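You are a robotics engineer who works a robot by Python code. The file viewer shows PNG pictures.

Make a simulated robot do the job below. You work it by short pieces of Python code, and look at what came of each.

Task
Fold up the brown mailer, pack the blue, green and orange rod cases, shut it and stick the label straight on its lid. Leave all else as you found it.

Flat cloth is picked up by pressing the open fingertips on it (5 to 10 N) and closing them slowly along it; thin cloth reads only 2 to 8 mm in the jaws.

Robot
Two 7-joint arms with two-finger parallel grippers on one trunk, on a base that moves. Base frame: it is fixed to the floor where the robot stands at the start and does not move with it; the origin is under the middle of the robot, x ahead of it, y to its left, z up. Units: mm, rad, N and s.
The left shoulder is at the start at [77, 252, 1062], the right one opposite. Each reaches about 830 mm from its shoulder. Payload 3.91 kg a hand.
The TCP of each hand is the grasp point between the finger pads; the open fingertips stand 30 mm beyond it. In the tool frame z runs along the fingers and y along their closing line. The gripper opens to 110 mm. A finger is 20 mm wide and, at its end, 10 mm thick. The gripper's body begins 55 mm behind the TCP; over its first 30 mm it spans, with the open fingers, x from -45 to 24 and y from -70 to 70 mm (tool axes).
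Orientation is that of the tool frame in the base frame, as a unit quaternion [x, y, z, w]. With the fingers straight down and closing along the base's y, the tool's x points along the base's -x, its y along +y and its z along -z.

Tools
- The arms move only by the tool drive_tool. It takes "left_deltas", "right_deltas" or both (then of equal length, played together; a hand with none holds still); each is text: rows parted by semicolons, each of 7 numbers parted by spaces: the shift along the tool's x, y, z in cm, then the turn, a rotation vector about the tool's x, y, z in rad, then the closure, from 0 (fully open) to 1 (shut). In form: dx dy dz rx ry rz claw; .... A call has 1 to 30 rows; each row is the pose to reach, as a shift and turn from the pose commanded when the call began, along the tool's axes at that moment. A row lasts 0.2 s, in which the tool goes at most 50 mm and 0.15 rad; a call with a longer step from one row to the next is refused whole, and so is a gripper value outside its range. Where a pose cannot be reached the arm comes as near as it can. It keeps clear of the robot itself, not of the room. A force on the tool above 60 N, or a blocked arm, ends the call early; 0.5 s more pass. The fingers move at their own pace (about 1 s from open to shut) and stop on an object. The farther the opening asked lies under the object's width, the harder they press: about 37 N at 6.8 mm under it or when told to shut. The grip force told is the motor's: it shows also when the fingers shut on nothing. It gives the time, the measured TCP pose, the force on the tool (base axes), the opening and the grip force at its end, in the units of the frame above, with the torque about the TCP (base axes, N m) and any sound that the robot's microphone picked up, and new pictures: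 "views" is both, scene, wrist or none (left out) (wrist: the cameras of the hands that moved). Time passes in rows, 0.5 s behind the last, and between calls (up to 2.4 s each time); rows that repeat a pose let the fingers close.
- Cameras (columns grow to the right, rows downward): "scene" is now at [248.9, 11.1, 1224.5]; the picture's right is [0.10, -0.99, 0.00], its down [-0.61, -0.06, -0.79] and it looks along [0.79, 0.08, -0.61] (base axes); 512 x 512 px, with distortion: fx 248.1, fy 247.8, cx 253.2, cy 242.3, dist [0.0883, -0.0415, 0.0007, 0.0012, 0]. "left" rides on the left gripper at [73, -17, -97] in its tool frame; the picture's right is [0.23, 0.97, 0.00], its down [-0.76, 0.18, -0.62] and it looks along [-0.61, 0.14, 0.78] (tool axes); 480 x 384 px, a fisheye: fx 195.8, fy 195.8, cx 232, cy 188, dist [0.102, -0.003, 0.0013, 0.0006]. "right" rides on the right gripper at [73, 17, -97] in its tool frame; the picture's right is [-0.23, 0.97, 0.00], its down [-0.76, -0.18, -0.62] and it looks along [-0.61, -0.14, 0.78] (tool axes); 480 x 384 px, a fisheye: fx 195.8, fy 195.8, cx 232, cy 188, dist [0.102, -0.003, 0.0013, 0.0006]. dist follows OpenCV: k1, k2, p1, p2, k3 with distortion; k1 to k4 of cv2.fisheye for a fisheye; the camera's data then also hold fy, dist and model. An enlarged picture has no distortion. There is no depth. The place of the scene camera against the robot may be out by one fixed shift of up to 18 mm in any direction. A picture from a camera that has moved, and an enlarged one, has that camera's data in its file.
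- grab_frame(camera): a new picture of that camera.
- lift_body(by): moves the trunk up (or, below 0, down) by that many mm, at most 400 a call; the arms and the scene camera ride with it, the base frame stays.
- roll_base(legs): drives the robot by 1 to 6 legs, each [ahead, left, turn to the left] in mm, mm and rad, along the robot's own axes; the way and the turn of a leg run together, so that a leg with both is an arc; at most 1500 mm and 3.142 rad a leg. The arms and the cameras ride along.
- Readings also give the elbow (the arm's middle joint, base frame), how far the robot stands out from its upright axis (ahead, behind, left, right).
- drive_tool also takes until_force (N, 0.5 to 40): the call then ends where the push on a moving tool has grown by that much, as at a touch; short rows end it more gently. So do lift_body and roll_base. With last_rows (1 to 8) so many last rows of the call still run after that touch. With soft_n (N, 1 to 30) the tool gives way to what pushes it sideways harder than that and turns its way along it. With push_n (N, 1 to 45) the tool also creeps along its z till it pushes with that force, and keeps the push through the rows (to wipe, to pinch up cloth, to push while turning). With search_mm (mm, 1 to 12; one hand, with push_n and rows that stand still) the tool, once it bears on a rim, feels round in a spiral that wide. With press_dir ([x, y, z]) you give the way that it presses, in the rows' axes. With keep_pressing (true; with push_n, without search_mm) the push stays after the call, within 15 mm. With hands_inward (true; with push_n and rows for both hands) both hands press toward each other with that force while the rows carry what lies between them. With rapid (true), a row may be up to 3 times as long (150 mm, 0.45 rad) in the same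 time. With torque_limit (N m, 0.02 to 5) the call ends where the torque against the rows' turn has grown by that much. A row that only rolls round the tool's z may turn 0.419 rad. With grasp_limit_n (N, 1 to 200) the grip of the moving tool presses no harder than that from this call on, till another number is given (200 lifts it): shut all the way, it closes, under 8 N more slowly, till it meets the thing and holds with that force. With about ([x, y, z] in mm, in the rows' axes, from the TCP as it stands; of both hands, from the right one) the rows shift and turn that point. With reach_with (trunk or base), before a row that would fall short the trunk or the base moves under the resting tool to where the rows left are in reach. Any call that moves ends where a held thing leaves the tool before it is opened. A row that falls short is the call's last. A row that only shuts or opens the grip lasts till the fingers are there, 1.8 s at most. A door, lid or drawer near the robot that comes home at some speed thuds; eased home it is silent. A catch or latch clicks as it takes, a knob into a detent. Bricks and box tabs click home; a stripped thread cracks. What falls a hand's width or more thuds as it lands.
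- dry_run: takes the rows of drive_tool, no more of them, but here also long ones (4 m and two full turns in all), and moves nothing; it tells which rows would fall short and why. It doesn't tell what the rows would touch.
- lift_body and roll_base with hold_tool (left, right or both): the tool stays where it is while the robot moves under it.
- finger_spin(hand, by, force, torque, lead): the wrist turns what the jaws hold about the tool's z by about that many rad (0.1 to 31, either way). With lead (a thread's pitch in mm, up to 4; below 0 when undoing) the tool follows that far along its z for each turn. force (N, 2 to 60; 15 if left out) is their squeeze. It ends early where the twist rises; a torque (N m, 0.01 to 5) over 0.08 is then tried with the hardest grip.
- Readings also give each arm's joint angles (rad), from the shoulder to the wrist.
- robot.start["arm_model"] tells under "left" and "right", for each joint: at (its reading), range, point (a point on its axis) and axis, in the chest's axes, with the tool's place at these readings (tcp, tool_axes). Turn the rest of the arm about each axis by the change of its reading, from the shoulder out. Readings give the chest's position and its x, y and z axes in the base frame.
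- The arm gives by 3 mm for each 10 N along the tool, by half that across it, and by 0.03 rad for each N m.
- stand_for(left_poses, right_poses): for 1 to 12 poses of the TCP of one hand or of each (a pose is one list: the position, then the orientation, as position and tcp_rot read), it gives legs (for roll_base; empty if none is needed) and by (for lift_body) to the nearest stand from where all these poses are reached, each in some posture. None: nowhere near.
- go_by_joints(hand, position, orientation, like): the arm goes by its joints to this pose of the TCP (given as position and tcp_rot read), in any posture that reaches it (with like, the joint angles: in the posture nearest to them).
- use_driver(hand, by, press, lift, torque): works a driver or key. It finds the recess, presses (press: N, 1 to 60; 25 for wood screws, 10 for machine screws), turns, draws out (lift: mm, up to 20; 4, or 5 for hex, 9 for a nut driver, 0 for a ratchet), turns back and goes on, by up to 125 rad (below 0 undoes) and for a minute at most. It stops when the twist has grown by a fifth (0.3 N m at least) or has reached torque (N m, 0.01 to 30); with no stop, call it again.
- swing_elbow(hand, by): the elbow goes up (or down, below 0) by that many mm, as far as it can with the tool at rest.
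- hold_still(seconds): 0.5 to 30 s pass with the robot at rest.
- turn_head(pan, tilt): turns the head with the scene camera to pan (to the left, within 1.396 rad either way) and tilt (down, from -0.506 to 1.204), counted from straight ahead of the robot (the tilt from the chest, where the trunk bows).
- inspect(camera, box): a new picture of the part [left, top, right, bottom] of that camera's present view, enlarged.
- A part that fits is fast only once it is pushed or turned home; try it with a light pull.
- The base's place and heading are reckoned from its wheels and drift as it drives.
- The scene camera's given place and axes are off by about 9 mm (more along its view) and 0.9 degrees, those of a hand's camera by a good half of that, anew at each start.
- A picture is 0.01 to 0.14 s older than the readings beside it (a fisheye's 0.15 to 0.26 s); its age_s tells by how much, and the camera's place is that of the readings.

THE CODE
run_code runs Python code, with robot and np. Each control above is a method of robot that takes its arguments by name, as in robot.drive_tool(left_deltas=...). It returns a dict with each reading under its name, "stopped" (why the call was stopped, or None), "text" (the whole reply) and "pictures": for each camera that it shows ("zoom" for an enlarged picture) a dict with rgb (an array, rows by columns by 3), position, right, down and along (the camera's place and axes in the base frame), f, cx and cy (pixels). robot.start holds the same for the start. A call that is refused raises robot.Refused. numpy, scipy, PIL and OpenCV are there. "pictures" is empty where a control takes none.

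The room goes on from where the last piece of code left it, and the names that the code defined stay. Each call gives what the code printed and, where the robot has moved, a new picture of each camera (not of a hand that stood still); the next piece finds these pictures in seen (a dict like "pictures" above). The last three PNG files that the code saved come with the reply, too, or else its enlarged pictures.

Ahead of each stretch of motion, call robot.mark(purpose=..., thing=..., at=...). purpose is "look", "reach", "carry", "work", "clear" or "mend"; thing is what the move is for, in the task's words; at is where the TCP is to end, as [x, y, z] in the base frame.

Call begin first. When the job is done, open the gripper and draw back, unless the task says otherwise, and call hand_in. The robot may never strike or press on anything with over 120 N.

Request:
begin()

```text
The code runs in /workdir/runs/start0.
clock: 0.0
left_position: [395.8, 174.6, 1048.1]
left_tcp_rot: [-0.001, 1.0, 0.0, 0.001]
left_force: [-0.1, 0.8, 0.3]
left_ft_torque: [0.02, 0.01, 0.03]
left_opening: 109.9
left_gripper_force: 0.1
left_joint angles: [2.25, 0.71, -1.108, 2.096, 1.941, -1.979, 1.485]
left_elbow: [340.9, 449.7, 1102.5]
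right_position: [390.3, -186.8, 1102.1]
right_tcp_rot: [0.0, 1.0, -0.001, 0.0]
right_force: [0.4, 0.1, 0.0]
right_ft_torque: [-0.02, 0.04, -0.03]
right_opening: 110.0
right_gripper_force: 0.0
right_joint angles: [2.414, 0.73, -1.14, 2.014, -1.075, 2.011, -1.696]
right_elbow: [330.1, -452.6, 1147.5]
trunk travel left (down, up): [-325.0, 189.0]
robot x, y, heading: [-1.9, -0.6, 0.001]
stands out: [446.0, 311.0, 523.0, 527.0]
chest position: [59.6, 1.2, 1073.5]
chest axes: [[0.8457, 0.0, -0.5337], [0.0, 1.0, 0.0], [0.5337, 0.0, 0.8457]]
head pan, tilt: [0.099, 0.66]
at 0 s; pictures: scene, right, left
```

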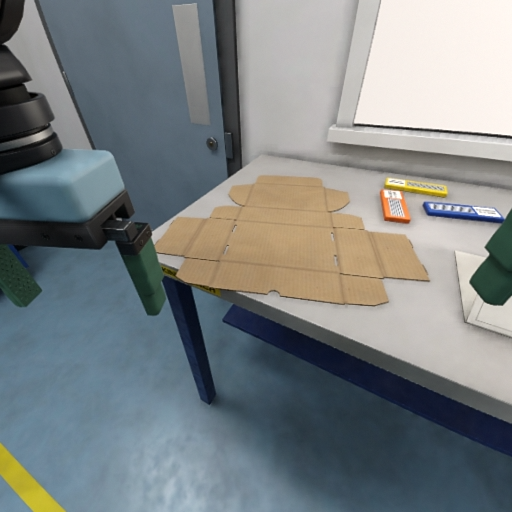

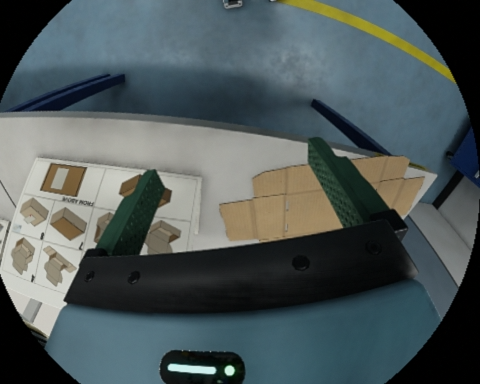

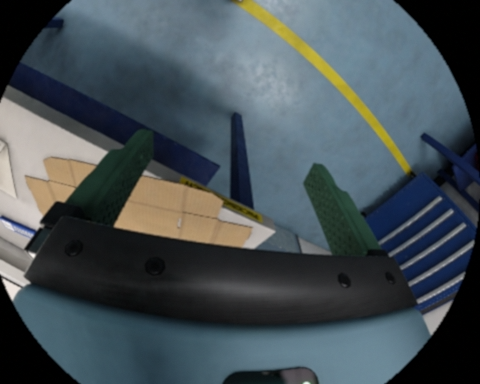

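```python
print(robot.start.keys())
print(robot.start['text'])
from PIL import Image
import os
def save(p,name,scale=1):
    im=Image.fromarray(p['rgb'])
    if scale!=1: im=im.resize((int(im.width*scale),int(im.height*scale)),Image.LANCZOS)
    im.save(name)
for k,p in robot.start['pictures'].items():
    print(k,{a:b for a,b in p.items() if a!='rgb'})
r=robot.inspect(camera='scene',box=[140,130,440,330]); save(r['pictures']['zoom'],'a.png'); print({a:b for a,b in r['pictures']['zoom'].items() if a!='rgb'},r['pictures']['zoom']['rgb'].shape)
r=robot.inspect(camera='right',box=[0,140,210,330]); save(r['pictures']['zoom'],'b.png')
print(robot.start['arm_model'])
```

```text
dict_keys(['stopped', 'text', 'clock', 'left_position', 'left_tcp_rot', 'left_force', 'left_ft_torque', 'left_opening', 'left_gripper_force', 'left_joint angles', 'left_elbow', 'right_position', 'right_tcp_rot', 'right_force', 'right_ft_torque', 'right_opening', 'right_gripper_force', 'right_joint angles', 'right_elbow', 'trunk travel left (down, up)', 'robot x, y, heading', 'stands out', 'chest position', 'chest axes', 'head pan, tilt', 'pictures', 'arm_model'])
clock: 0.0
left_position: [395.8, 174.6, 1048.1]
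left_tcp_rot: [-0.001, 1.0, 0.0, 0.001]
left_force: [-0.1, 0.8, 0.3]
left_ft_torque: [0.02, 0.01, 0.03]
left_opening: 109.9
left_gripper_force: 0.1
left_joint angles: [2.25, 0.71, -1.108, 2.096, 1.941, -1.979, 1.485]
left_elbow: [340.9, 449.7, 1102.5]
right_position: [390.3, -186.8, 1102.1]
right_tcp_rot: [0.0, 1.0, -0.001, 0.0]
right_force: [0.4, 0.1, 0.0]
right_ft_torque: [-0.02, 0.04, -0.03]
right_opening: 110.0
right_gripper_force: 0.0
right_joint angles: [2.414, 0.73, -1.14, 2.014, -1.075, 2.011, -1.696]
right_elbow: [330.1, -452.6, 1147.5]
trunk travel left (down, up): [-325.0, 189.0]
robot x, y, heading: [-1.9, -0.6, 0.001]
stands out: [446.0, 311.0, 523.0, 527.0]
chest position: [59.6, 1.2, 1073.5]
chest axes: [[0.8457, 0.0, -0.5337], [0.0, 1.0, 0.0], [0.5337, 0.0, 0.8457]]
head pan, tilt: [0.099, 0.66]
scene {'position': array([ 248.9,   11.1, 1224.5]), 'right': array([ 0.1  , -0.995,  0.   ]), 'down': array([-0.6098, -0.0613, -0.7901]), 'along': array([ 0.7862,  0.079 , -0.6129]), 'f': 248.1, 'cx': 253.2, 'cy': 242.3, 'fy': 247.8, 'dist': array([ 0.0883, -0.0415,  0.0007,  0.0012,  0.    ]), 'model': 'radial', 'age_s': 0.048}
right {'position': array([ 316.6, -169.3, 1198.1]), 'right': array([0.2283, 0.9736, 0.0011]), 'down': array([ 0.7616, -0.1793,  0.6228]), 'along': array([ 0.6065, -0.1413, -0.7824]), 'f': 195.8, 'cx': 232.0, 'cy': 188.0, 'fy': 195.8, 'dist': array([ 0.102 , -0.003 ,  0.0013,  0.0006]), 'model': 'fisheye', 'age_s': 0.225}
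left {'position': array([ 323. ,  157.7, 1145.8]), 'right': array([-0.2273,  0.9738, -0.0014]), 'down': array([0.7608, 0.1786, 0.6238]), 'along': array([ 0.6077,  0.1408, -0.7816]), 'f': 195.8, 'cx': 232.0, 'cy': 188.0, 'fy': 195.8, 'dist': array([ 0.102 , -0.003 ,  0.0013,  0.0006]), 'model': 'fisheye', 'age_s': 0.244}
{'position': array([ 248.9,   11.1, 1224.5]), 'right': array([ 0.1  , -0.995,  0.   ]), 'down': array([-0.6098, -0.0613, -0.7901]), 'along': array([ 0.7862,  0.079 , -0.6129]), 'f': 435.7, 'cx': 195.8, 'cy': 276.9, 'age_s': 0.048} (512, 512, 3)
{'left': {'at': [2.24903, 0.71, -1.10863, 2.09544, 1.94028, -1.97955, 1.48475], 'range': [[-1.15192, 2.96706], [-0.40143, 2.56563], [-2.56563, 2.56563], [0.03491, 2.51327], [-2.86234, 2.86234], [-2.00713, 2.00713], [-3.00197, 3.00197]], 'point': [[20.0, 182.0, 0.0], [20.0, 252.0, 0.0], [79.0, 317.1, 47.5], [221.8, 448.5, 179.8], [225.5, 365.4, 240.1], [195.2, 174.5, 319.3], [224.6, 174.5, 272.7]], 'axis': [[0.0, -1.0, 0.0], [-0.6275, 0.0, 0.7786], [-0.5905, -0.6518, -0.4759], [0.7879, -0.3382, -0.5146], [0.1448, 0.914, -0.379], [-0.8426, -0.0869, -0.5315], [-0.5335, 0.0003, 0.8458]], 'slides': [False, False, False, False, False, False, False], 'tcp': [296.6, 174.4, 158.6], 'tool_axes': [[-0.8458, -0.0009, -0.5335], [-0.0007, 1.0, -0.0007], [0.5335, -0.0003, -0.8458]]}, 'right': {'at': [2.41431, 0.72955, -1.13987, 2.01481, -1.0746, 2.00992, -1.69629], 'range': [[-1.15192, 2.96706], [-0.40143, 2.56563], [-2.56563, 2.56563], [0.03491, 2.51327], [-2.86234, 2.86234], [-2.00713, 2.00713], [-3.00197, 3.00197]], 'point': [[20.0, -182.0, 0.0], [20.0, -252.0, 0.0], [69.5, -318.5, 55.6], [187.7, -453.5, 207.2], [189.4, -374.6, 273.0], [162.0, -187.0, 360.8], [191.3, -187.0, 314.3]], 'axis': [[0.0, -1.0, 0.0], [0.747, 0.0, -0.6649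], [0.4956, -0.6665, 0.5569], [-0.8638, -0.3114, 0.3961], [-0.1311, 0.8979, 0.4201], [-0.839, 0.1252, -0.5295], [0.5337, 0.0001, -0.8457]], 'slides': [False, False, False, False, False, False, False], 'tcp': [263.4, -187.0, 200.1], 'tool_axes': [[-0.8457, 0.0001, -0.5337], [0.0, 1.0, 0.0001], [0.5337, 0.0001, -0.8457]]}}
at 0 s; pictures: a.png, b.png
```

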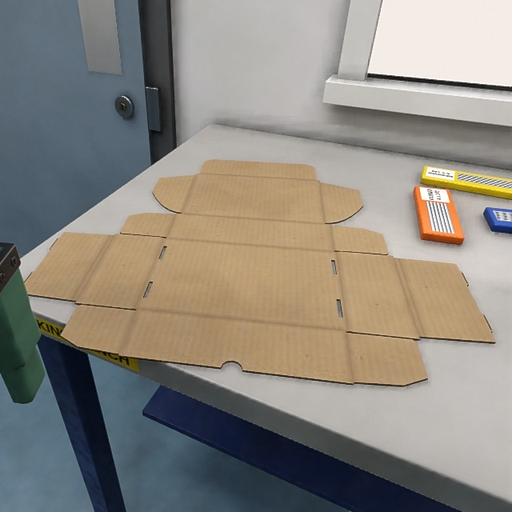

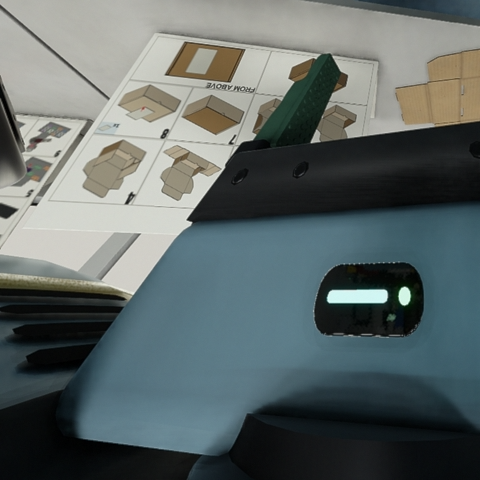

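```python
robot.mark(purpose='look',thing='table: instruction sheet, rod cases and label',at=[390,-187,1102])
r=robot.turn_head(pan=-0.55,tilt=0.66)
print(r['text']); p=r['pictures']['scene']; print({a:b for a,b in p.items() if a!='rgb'})
save(p,'a.png',2)
```

```text
clock: 1.4
left_position: [395.8, 174.6, 1048.1]
left_tcp_rot: [-0.001, 1.0, 0.0, 0.001]
left_force: [-0.6, -0.4, -0.1]
left_ft_torque: [0.0, -0.02, 0.02]
left_opening: 109.9
left_gripper_force: 0.1
left_joint angles: [2.25, 0.71, -1.108, 2.096, 1.941, -1.979, 1.485]
left_elbow: [343.0, 451.0, 1108.9]
right_position: [390.3, -186.8, 1102.1]
right_tcp_rot: [0.0, 1.0, -0.001, 0.0]
right_force: [-0.6, 0.2, 0.4]
right_ft_torque: [0.02, -0.03, 0.0]
right_opening: 110.0
right_gripper_force: 0.0
right_joint angles: [2.414, 0.73, -1.14, 2.014, -1.075, 2.011, -1.696]
right_elbow: [330.1, -452.6, 1147.5]
trunk travel left (down, up): [-325.0, 189.0]
robot x, y, heading: [-1.9, -0.6, 0.001]
stands out: [446.0, 311.0, 523.0, 527.0]
chest position: [59.6, 1.2, 1073.5]
chest axes: [[0.8457, 0.0, -0.5336], [0.0, 1.0, 0.0], [0.5336, 0.0, 0.8457]]
head pan, tilt: [-0.548, 0.66]
{'position': array([ 233.2,  -57.6, 1224.5]), 'right': array([-0.5208, -0.8537,  0.    ]), 'down': array([-0.5233,  0.3193, -0.79  ]), 'along': array([ 0.6744, -0.4115, -0.6131]), 'f': 248.1, 'cx': 253.2, 'cy': 242.3, 'fy': 247.8, 'dist': array([ 0.0883, -0.0415,  0.0007,  0.0012,  0.    ]), 'model': 'radial', 'age_s': 0.052}
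at 1 s; pictures: scene, a.png
```

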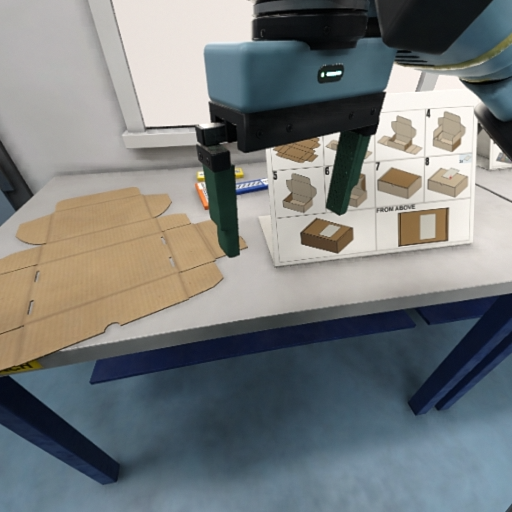

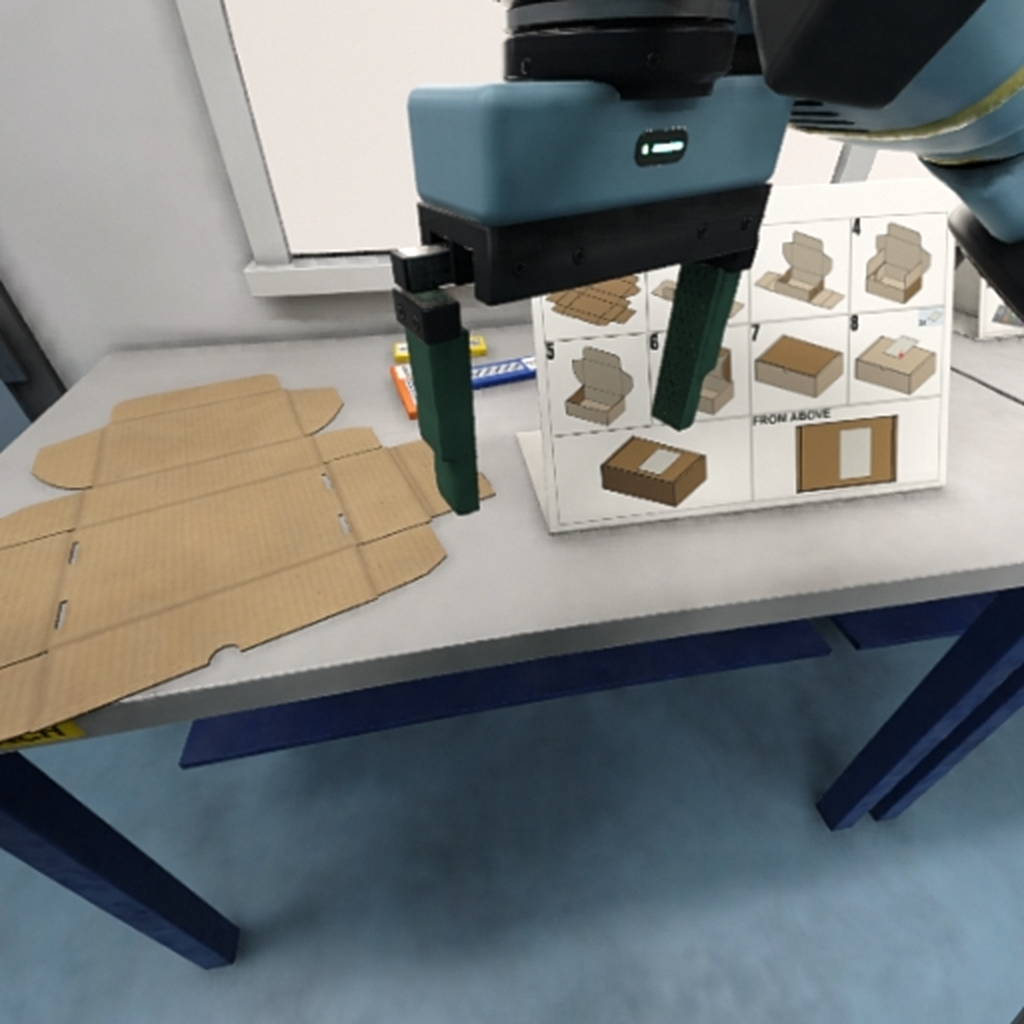

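```python
S_pan=seen['scene']
r=robot.inspect(camera='scene',box=[370,100,480,210]); save(r['pictures']['zoom'],'a.png',2)
r=robot.inspect(camera='scene',box=[265,115,375,225]); save(r['pictures']['zoom'],'b.png',2)
r=robot.inspect(camera='scene',box=[370,150,480,260]); save(r['pictures']['zoom'],'c.png',2)
```

```text
at 1 s; pictures: a.png, b.png, c.png
```

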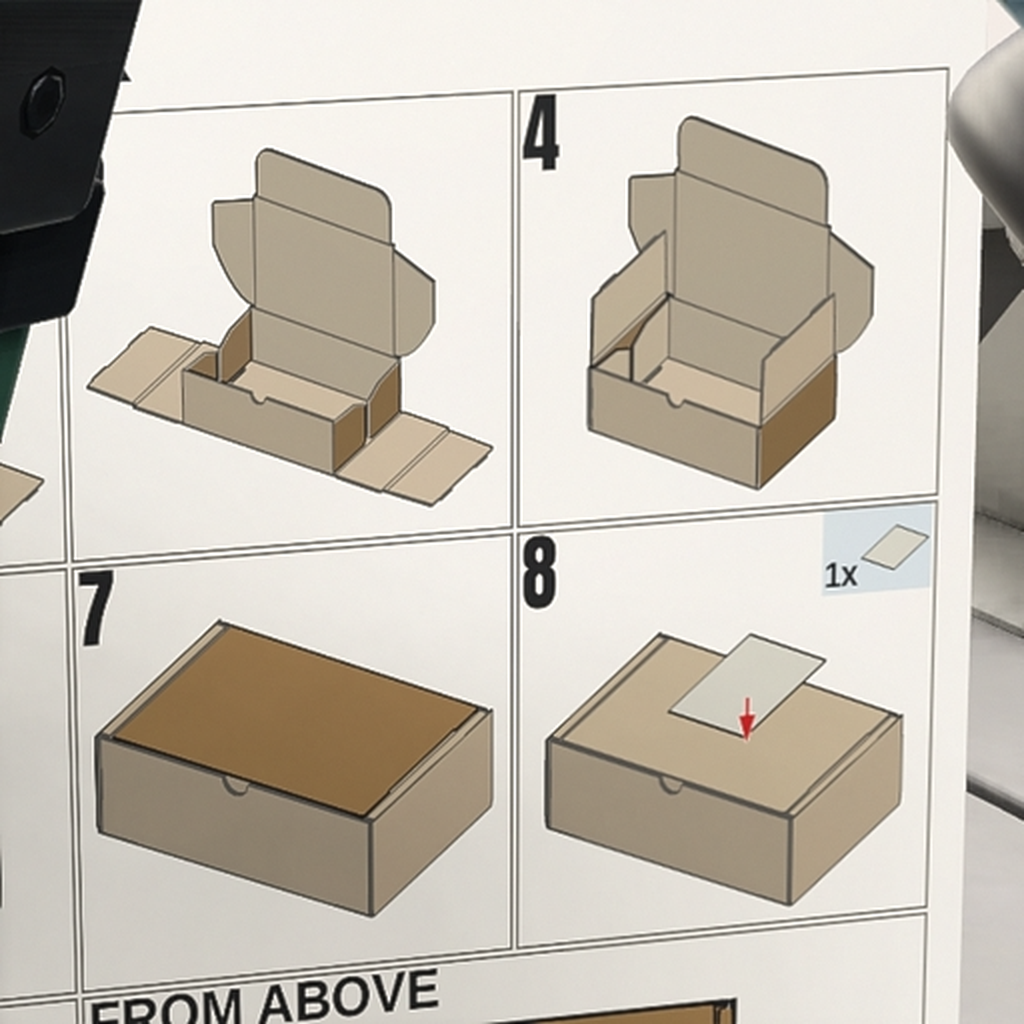

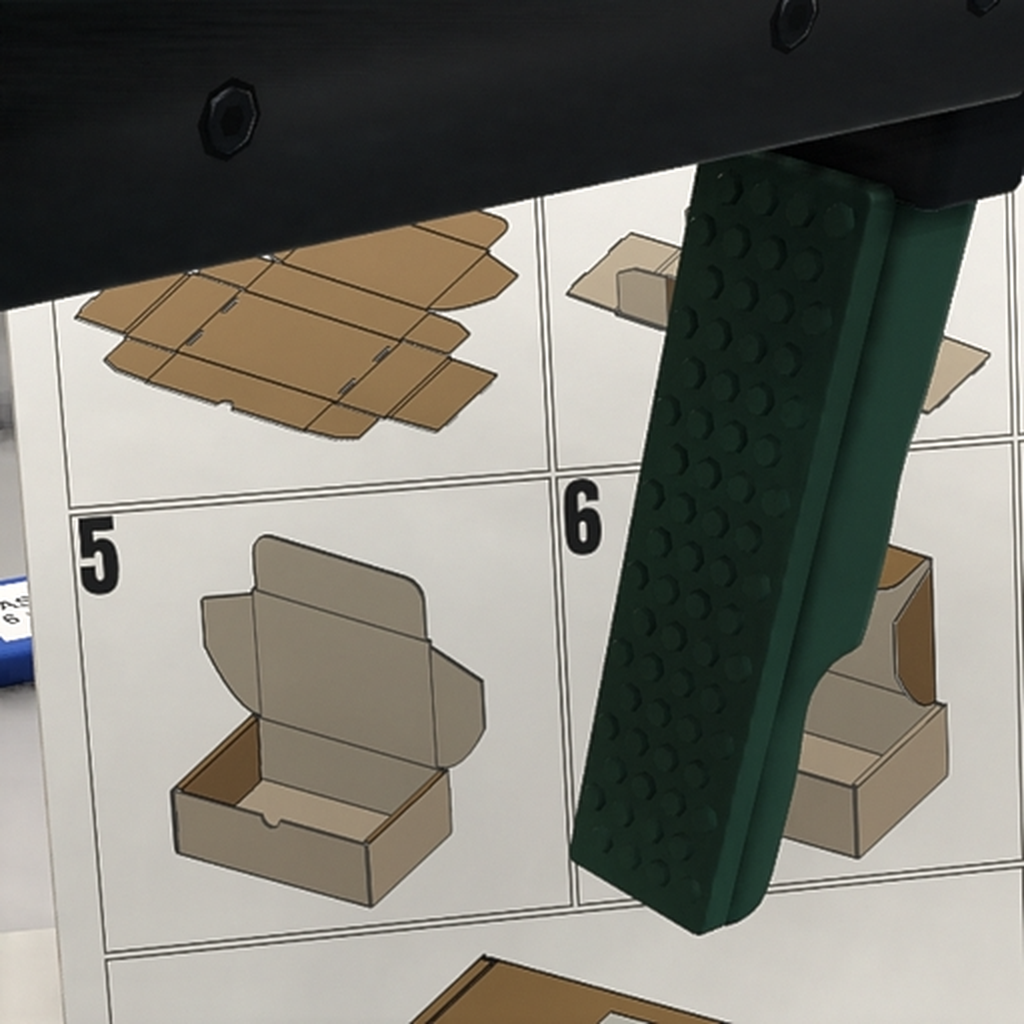

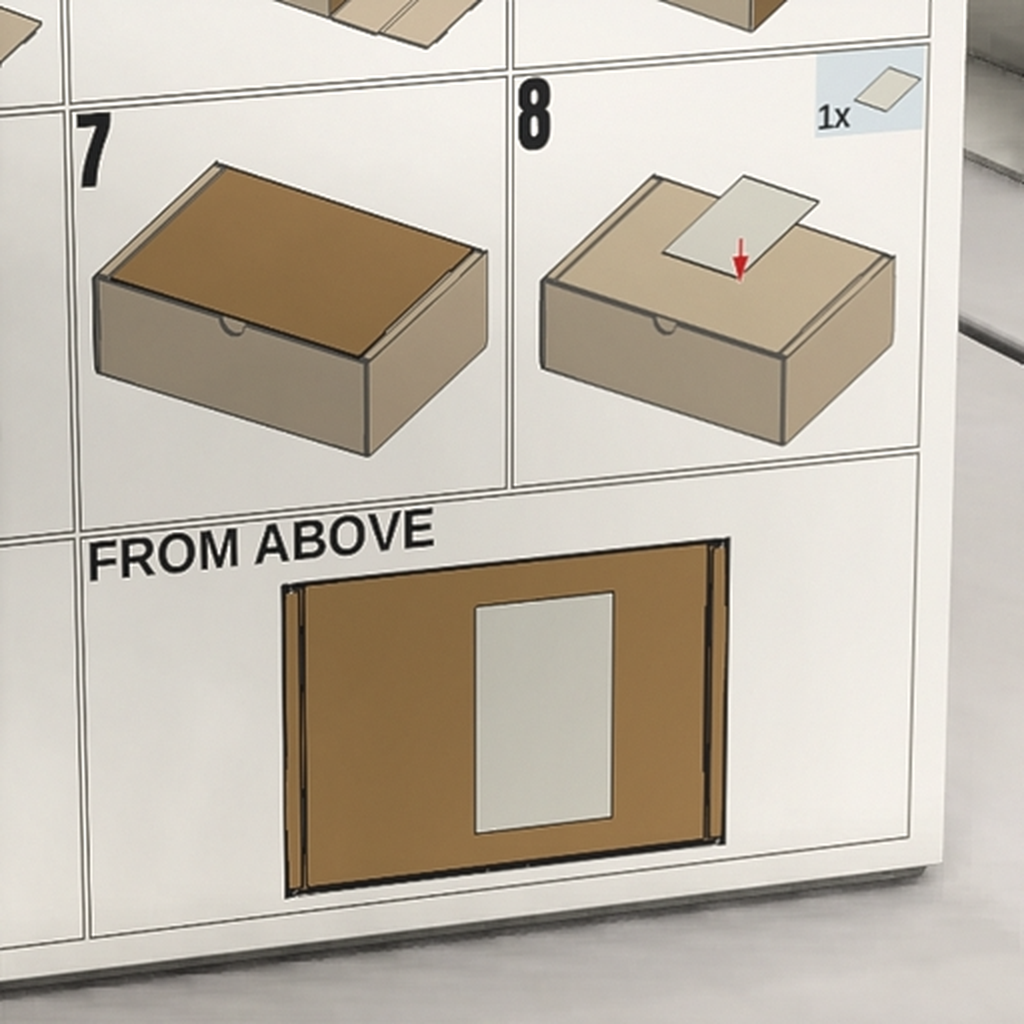

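```python
r=robot.turn_head(pan=-1.2,tilt=0.5)
p=r['pictures']['scene']; print({a:b for a,b in p.items() if a!='rgb'})
save(p,'a.png',2)
```

```text
{'position': array([ 181.2, -110. , 1242.9]), 'right': array([-0.9327, -0.3606,  0.    ]), 'down': array([-0.1726,  0.4467, -0.8779]), 'along': array([ 0.3165, -0.8188, -0.4789]), 'f': 248.1, 'cx': 253.2, 'cy': 242.3, 'fy': 247.8, 'dist': array([ 0.0883, -0.0415,  0.0007,  0.0012,  0.    ]), 'model': 'radial', 'age_s': 0.022}
at 3 s; pictures: scene, a.png
```

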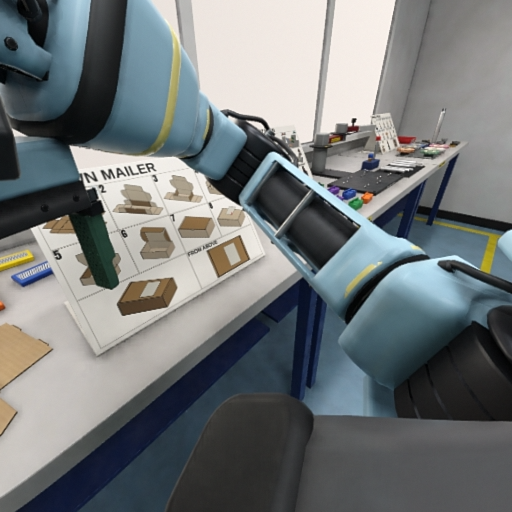

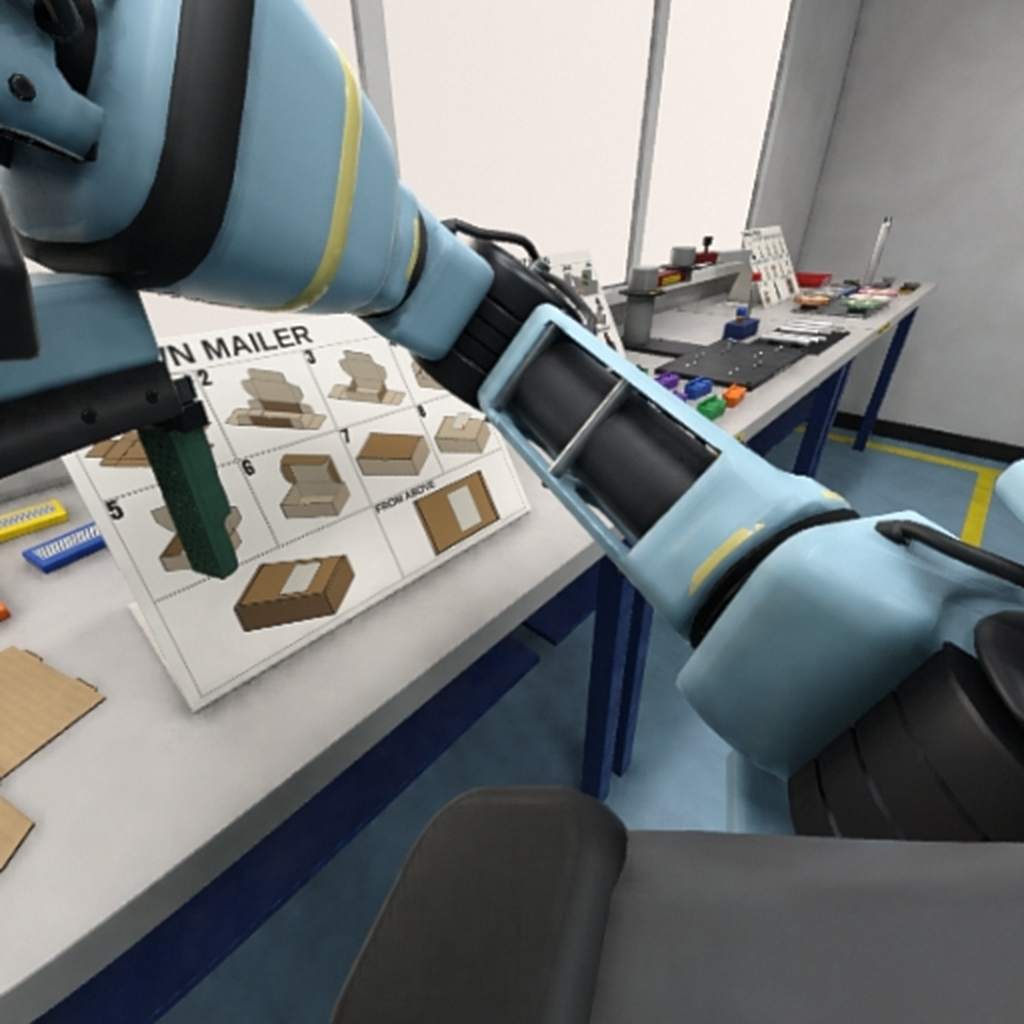

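```python
S_pan2=seen['scene']
r=robot.inspect(camera='scene',box=[95,160,185,250]); save(r['pictures']['zoom'],'a.png',2)
r=robot.inspect(camera='scene',box=[105,215,205,320]); save(r['pictures']['zoom'],'b.png',2)
r=robot.inspect(camera='scene',box=[280,90,480,240]); save(r['pictures']['zoom'],'c.png',2)
```

```text
at 3 s; pictures: a.png, b.png, c.png
```

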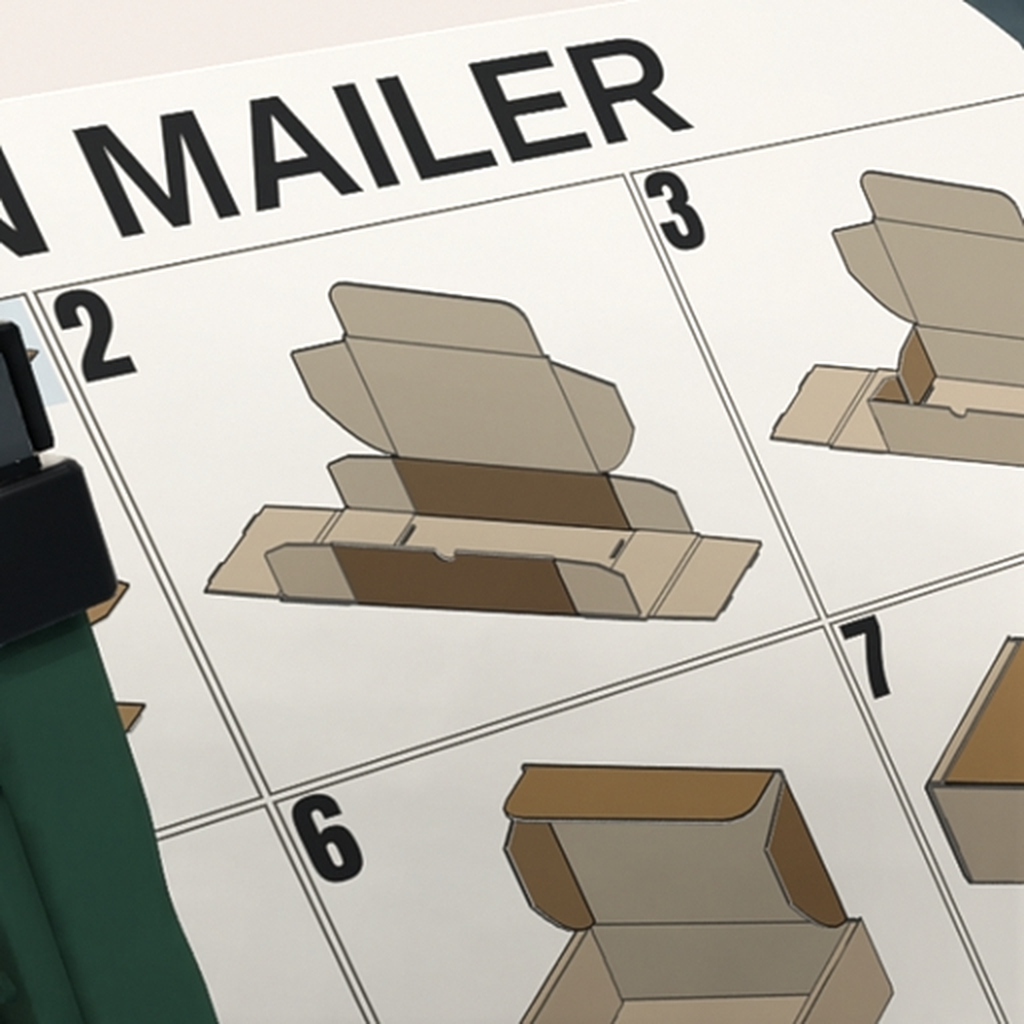

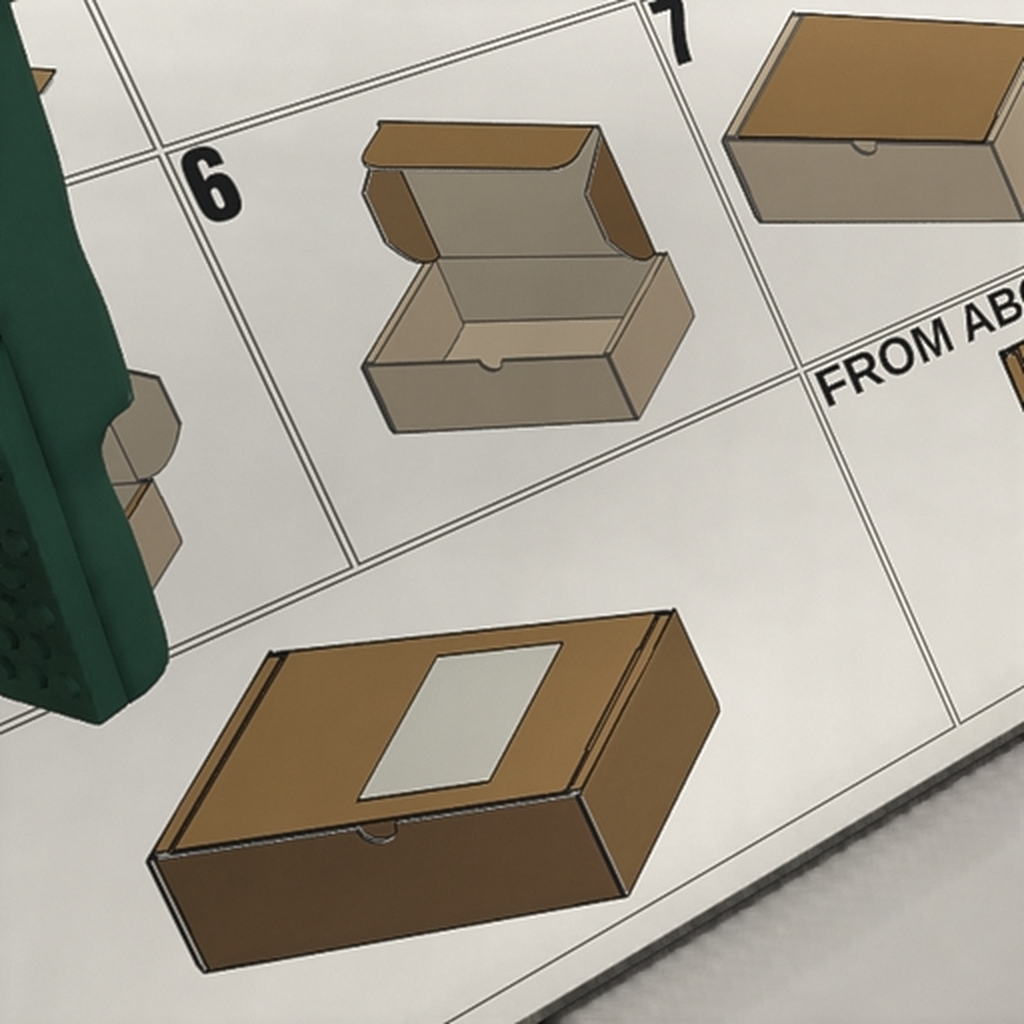

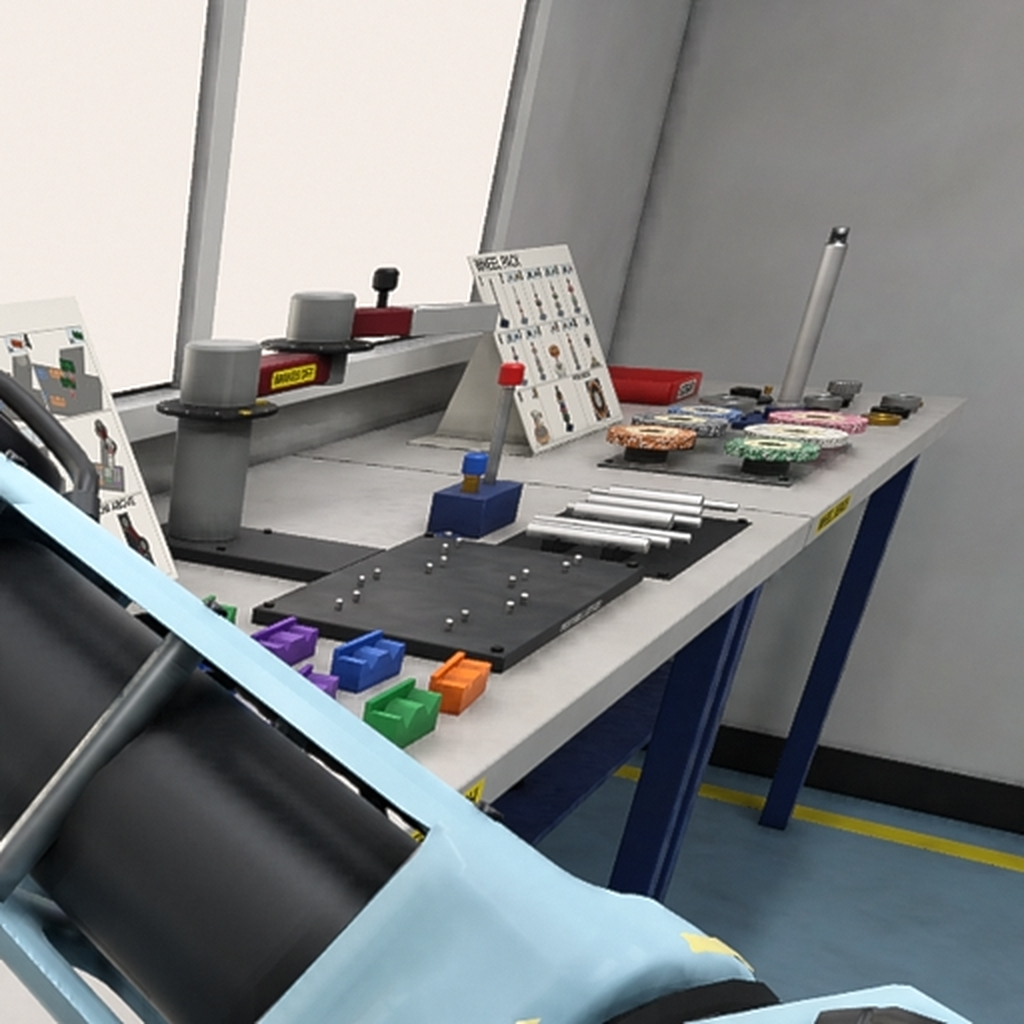

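```python
import cv2
from scipy.spatial.transform import Rotation as Rot
def ray(p,uv):
    uv=np.array(uv,float).reshape(-1,1,2)
    K=np.array([[p['f'],0,p['cx']],[0,p.get('fy',p['f']),p['cy']],[0,0,1.]])
    m=p.get('model')
    if m=='fisheye': n=cv2.fisheye.undistortPoints(uv,K,np.array(p['dist'],float).reshape(4,1)).reshape(-1,2)
    elif m=='radial': n=cv2.undistortPointsIter(uv,K,np.array(p['dist'],float),None,None,(3,100,1e-9)).reshape(-1,2)
    else: n=(uv.reshape(-1,2)-[p['cx'],p['cy']])/p['f']
    d=n[:,:1]*p['right']+n[:,1:]*p['down']+p['along']
    return d/np.linalg.norm(d,axis=1,keepdims=True)
def proj(p,X):
    X=np.array(X,float).reshape(-1,3)-p['position']
    c=np.stack([X@p['right'],X@p['down'],X@p['along']],1)
    K=np.array([[p['f'],0,p['cx']],[0,p.get('fy',p['f']),p['cy']],[0,0,1.]])
    m=p.get('model')
    if m=='fisheye':
        r=np.hypot(c[:,0],c[:,1]); th=np.arctan2(r,c[:,2]); k=p['dist']
        td=th*(1+k[0]*th**2+k[1]*th**4+k[2]*th**6+k[3]*th**8)
        return np.stack([p['f']*td*c[:,0]/r+p['cx'],p['fy']*td*c[:,1]/r+p['cy']],1)
    if m=='radial':
        return cv2.projectPoints(c.reshape(-1,1,3),np.zeros(3),np.zeros(3),K,np.array(p['dist'],float))[0].reshape(-1,2)
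    return c[:,:2]/c[:,2:]*p['f']+[p['cx'],p['cy']]
def onz(p,uv,z):
    d=ray(p,uv); t=(z-p['position'][2])/d[:,2]
    return p['position']+d*t[:,None]
def tri(obs):
    A=np.zeros((3,3));b=np.zeros(3)
    for p,uv in obs:
        d=ray(p,uv)[0];M=np.eye(3)-np.outer(d,d);A+=M;b+=M@p['position']
    X=np.linalg.solve(A,b)
    return X,[round(float(np.linalg.norm(np.cross(X-p['position'],ray(p,uv)[0]))),1) for p,uv in obs]
np.set_printoptions(precision=1,suppress=True,linewidth=160)
S0=robot.start['pictures']['scene'];R0=robot.start['pictures']['right'];L0=robot.start['pictures']['left']
r=robot.inspect(camera='right',box=[210,140,330,260]); Rz=r['pictures']['zoom']; save(Rz,'a.png',2)
r=robot.inspect(camera='left',box=[130,150,290,270]); Lz=r['pictures']['zoom']; save(Lz,'b.png',2)
save(S0,'c.png',2)
```

```text
at 3 s; pictures: a.png, b.png, c.png
```

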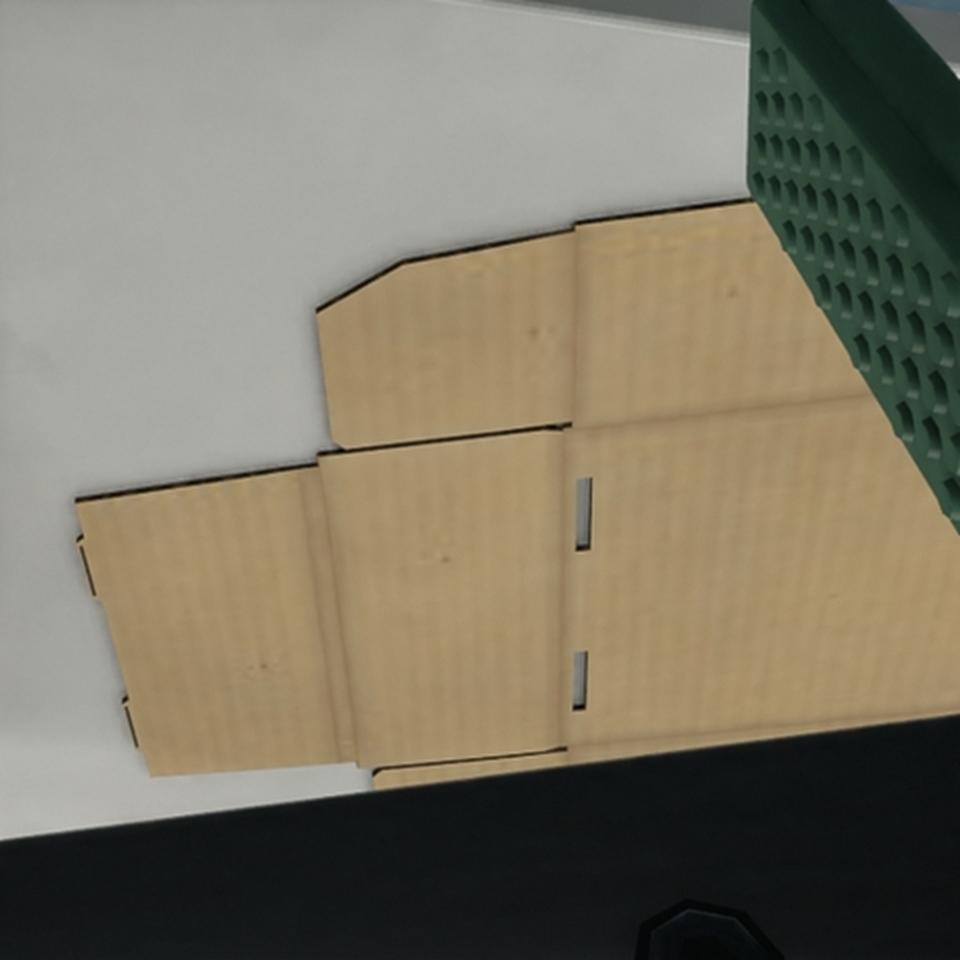

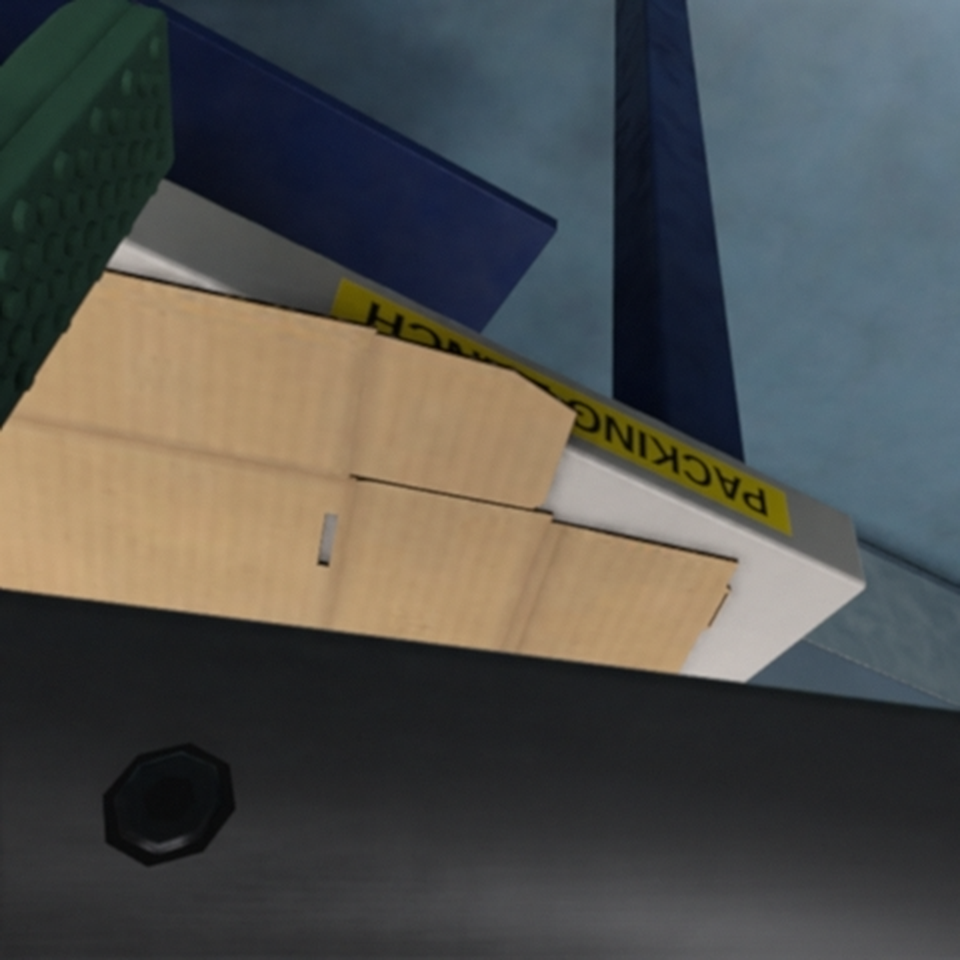

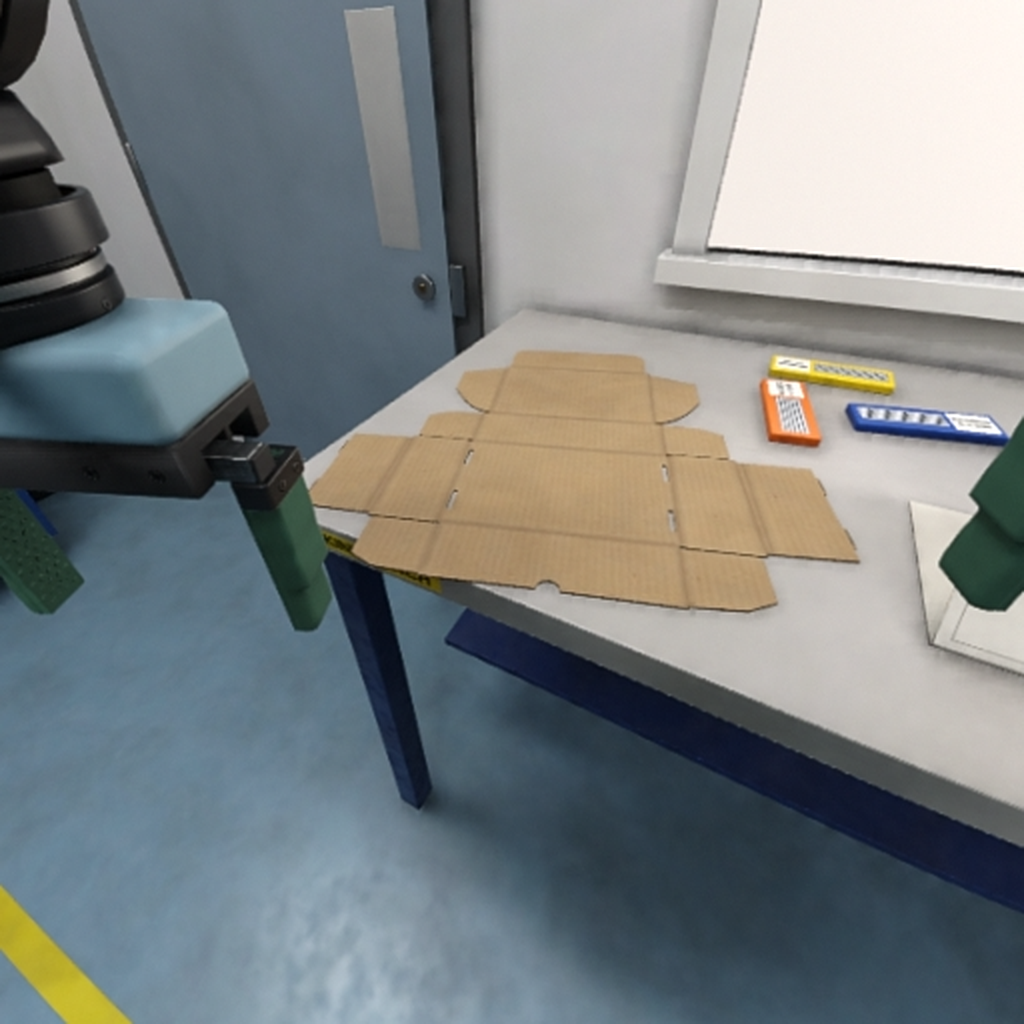

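```python
def h(uv,s=2): return [(uv[0]+.5)/s-.5,(uv[1]+.5)/s-.5]
print(tri([(S0,h((859,562))),(Rz,h((76,499)))]))
print(tri([(S0,h((776,603))),(Rz,h((317,311)))]))
print(tri([(S0,h((672,520))),(Rz,h((584,513)))]))
print(tri([(S0,h((454,499))),(Lz,h((328,538)))]))
print(tri([(S0,h((353,550))),(Lz,h((577,411)))]))
print(tri([(S0,h((672,520))),(S_pan,h((344,523)))]))
```

```text
(array([ 583.2, -257.8,  902.6]), [1.3, 1.3])
(array([ 540.4, -181.3,  891.9]), [0.1, 0.1])
(array([ 636.7, -115.8,  888.6]), [1.8, 1.8])
(array([681.7, 116.2, 856.3]), [4.5, 4.5])
(array([583.1, 199.9, 863.9]), [4.9, 4.9])
(array([ 621.7, -110.4,  901.7]), [1.7, 1.7])
at 3 s; pictures: none, as the robot has not moved
```

```python
def topdown(p,z,xr,yr,res=1.0,grid=50,T=None):
    # rows: x decreasing (far at top), cols: y decreasing (left at left)
    xs=np.arange(xr[1],xr[0],-res); ys=np.arange(yr[1],yr[0],-res)
    X,Y=np.meshgrid(xs,ys,indexing='ij')
    P=np.stack([X.ravel(),Y.ravel(),np.full(X.size,z)],1)
    if T is not None: P=T(P)
    uv=proj(p,P).astype(np.float32)
    bad=((P-p['position'])@p['along'])/np.linalg.norm(P-p['position'],axis=1)<(0.55 if p.get('model')=='radial' else 0.05)
    uv[bad]=-10
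    im=cv2.remap(p['rgb'],uv[:,0].reshape(X.shape),uv[:,1].reshape(X.shape),cv2.INTER_CUBIC).copy()
    if grid:
        ov=im.copy()
        for x in np.arange(np.ceil(xr[0]/grid)*grid,xr[1],grid):
            r_=int(round((xr[1]-x)/res)); cv2.line(ov,(0,r_),(im.shape[1],r_),(255,0,0),1); cv2.putText(im,str(int(x)),(2,r_-2),0,0.4,(255,0,0),1);cv2.putText(ov,str(int(x)),(2,r_-2),0,0.4,(255,0,0),1)
        for y in np.arange(np.ceil(yr[0]/grid)*grid,yr[1],grid):
            c_=int(round((yr[1]-y)/res)); cv2.line(ov,(c_,0),(c_,im.shape[0]),(255,0,0),1); cv2.putText(im,str(int(y)),(c_+2,12),0,0.4,(255,0,0),1); cv2.putText(ov,str(int(y)),(c_+2,12),0,0.4,(255,0,0),1)
        im=cv2.addWeighted(im,0.75,ov,0.25,0)
    return im
Image.fromarray(topdown(S0,885,(300,1350),(-650,450),1.1,100)).save('a.png')
Image.fromarray(topdown(S_pan,885,(0,1350),(-1100,450),1.5,100)).save('b.png')
```

```text
at 3 s; pictures: a.png, b.png
```

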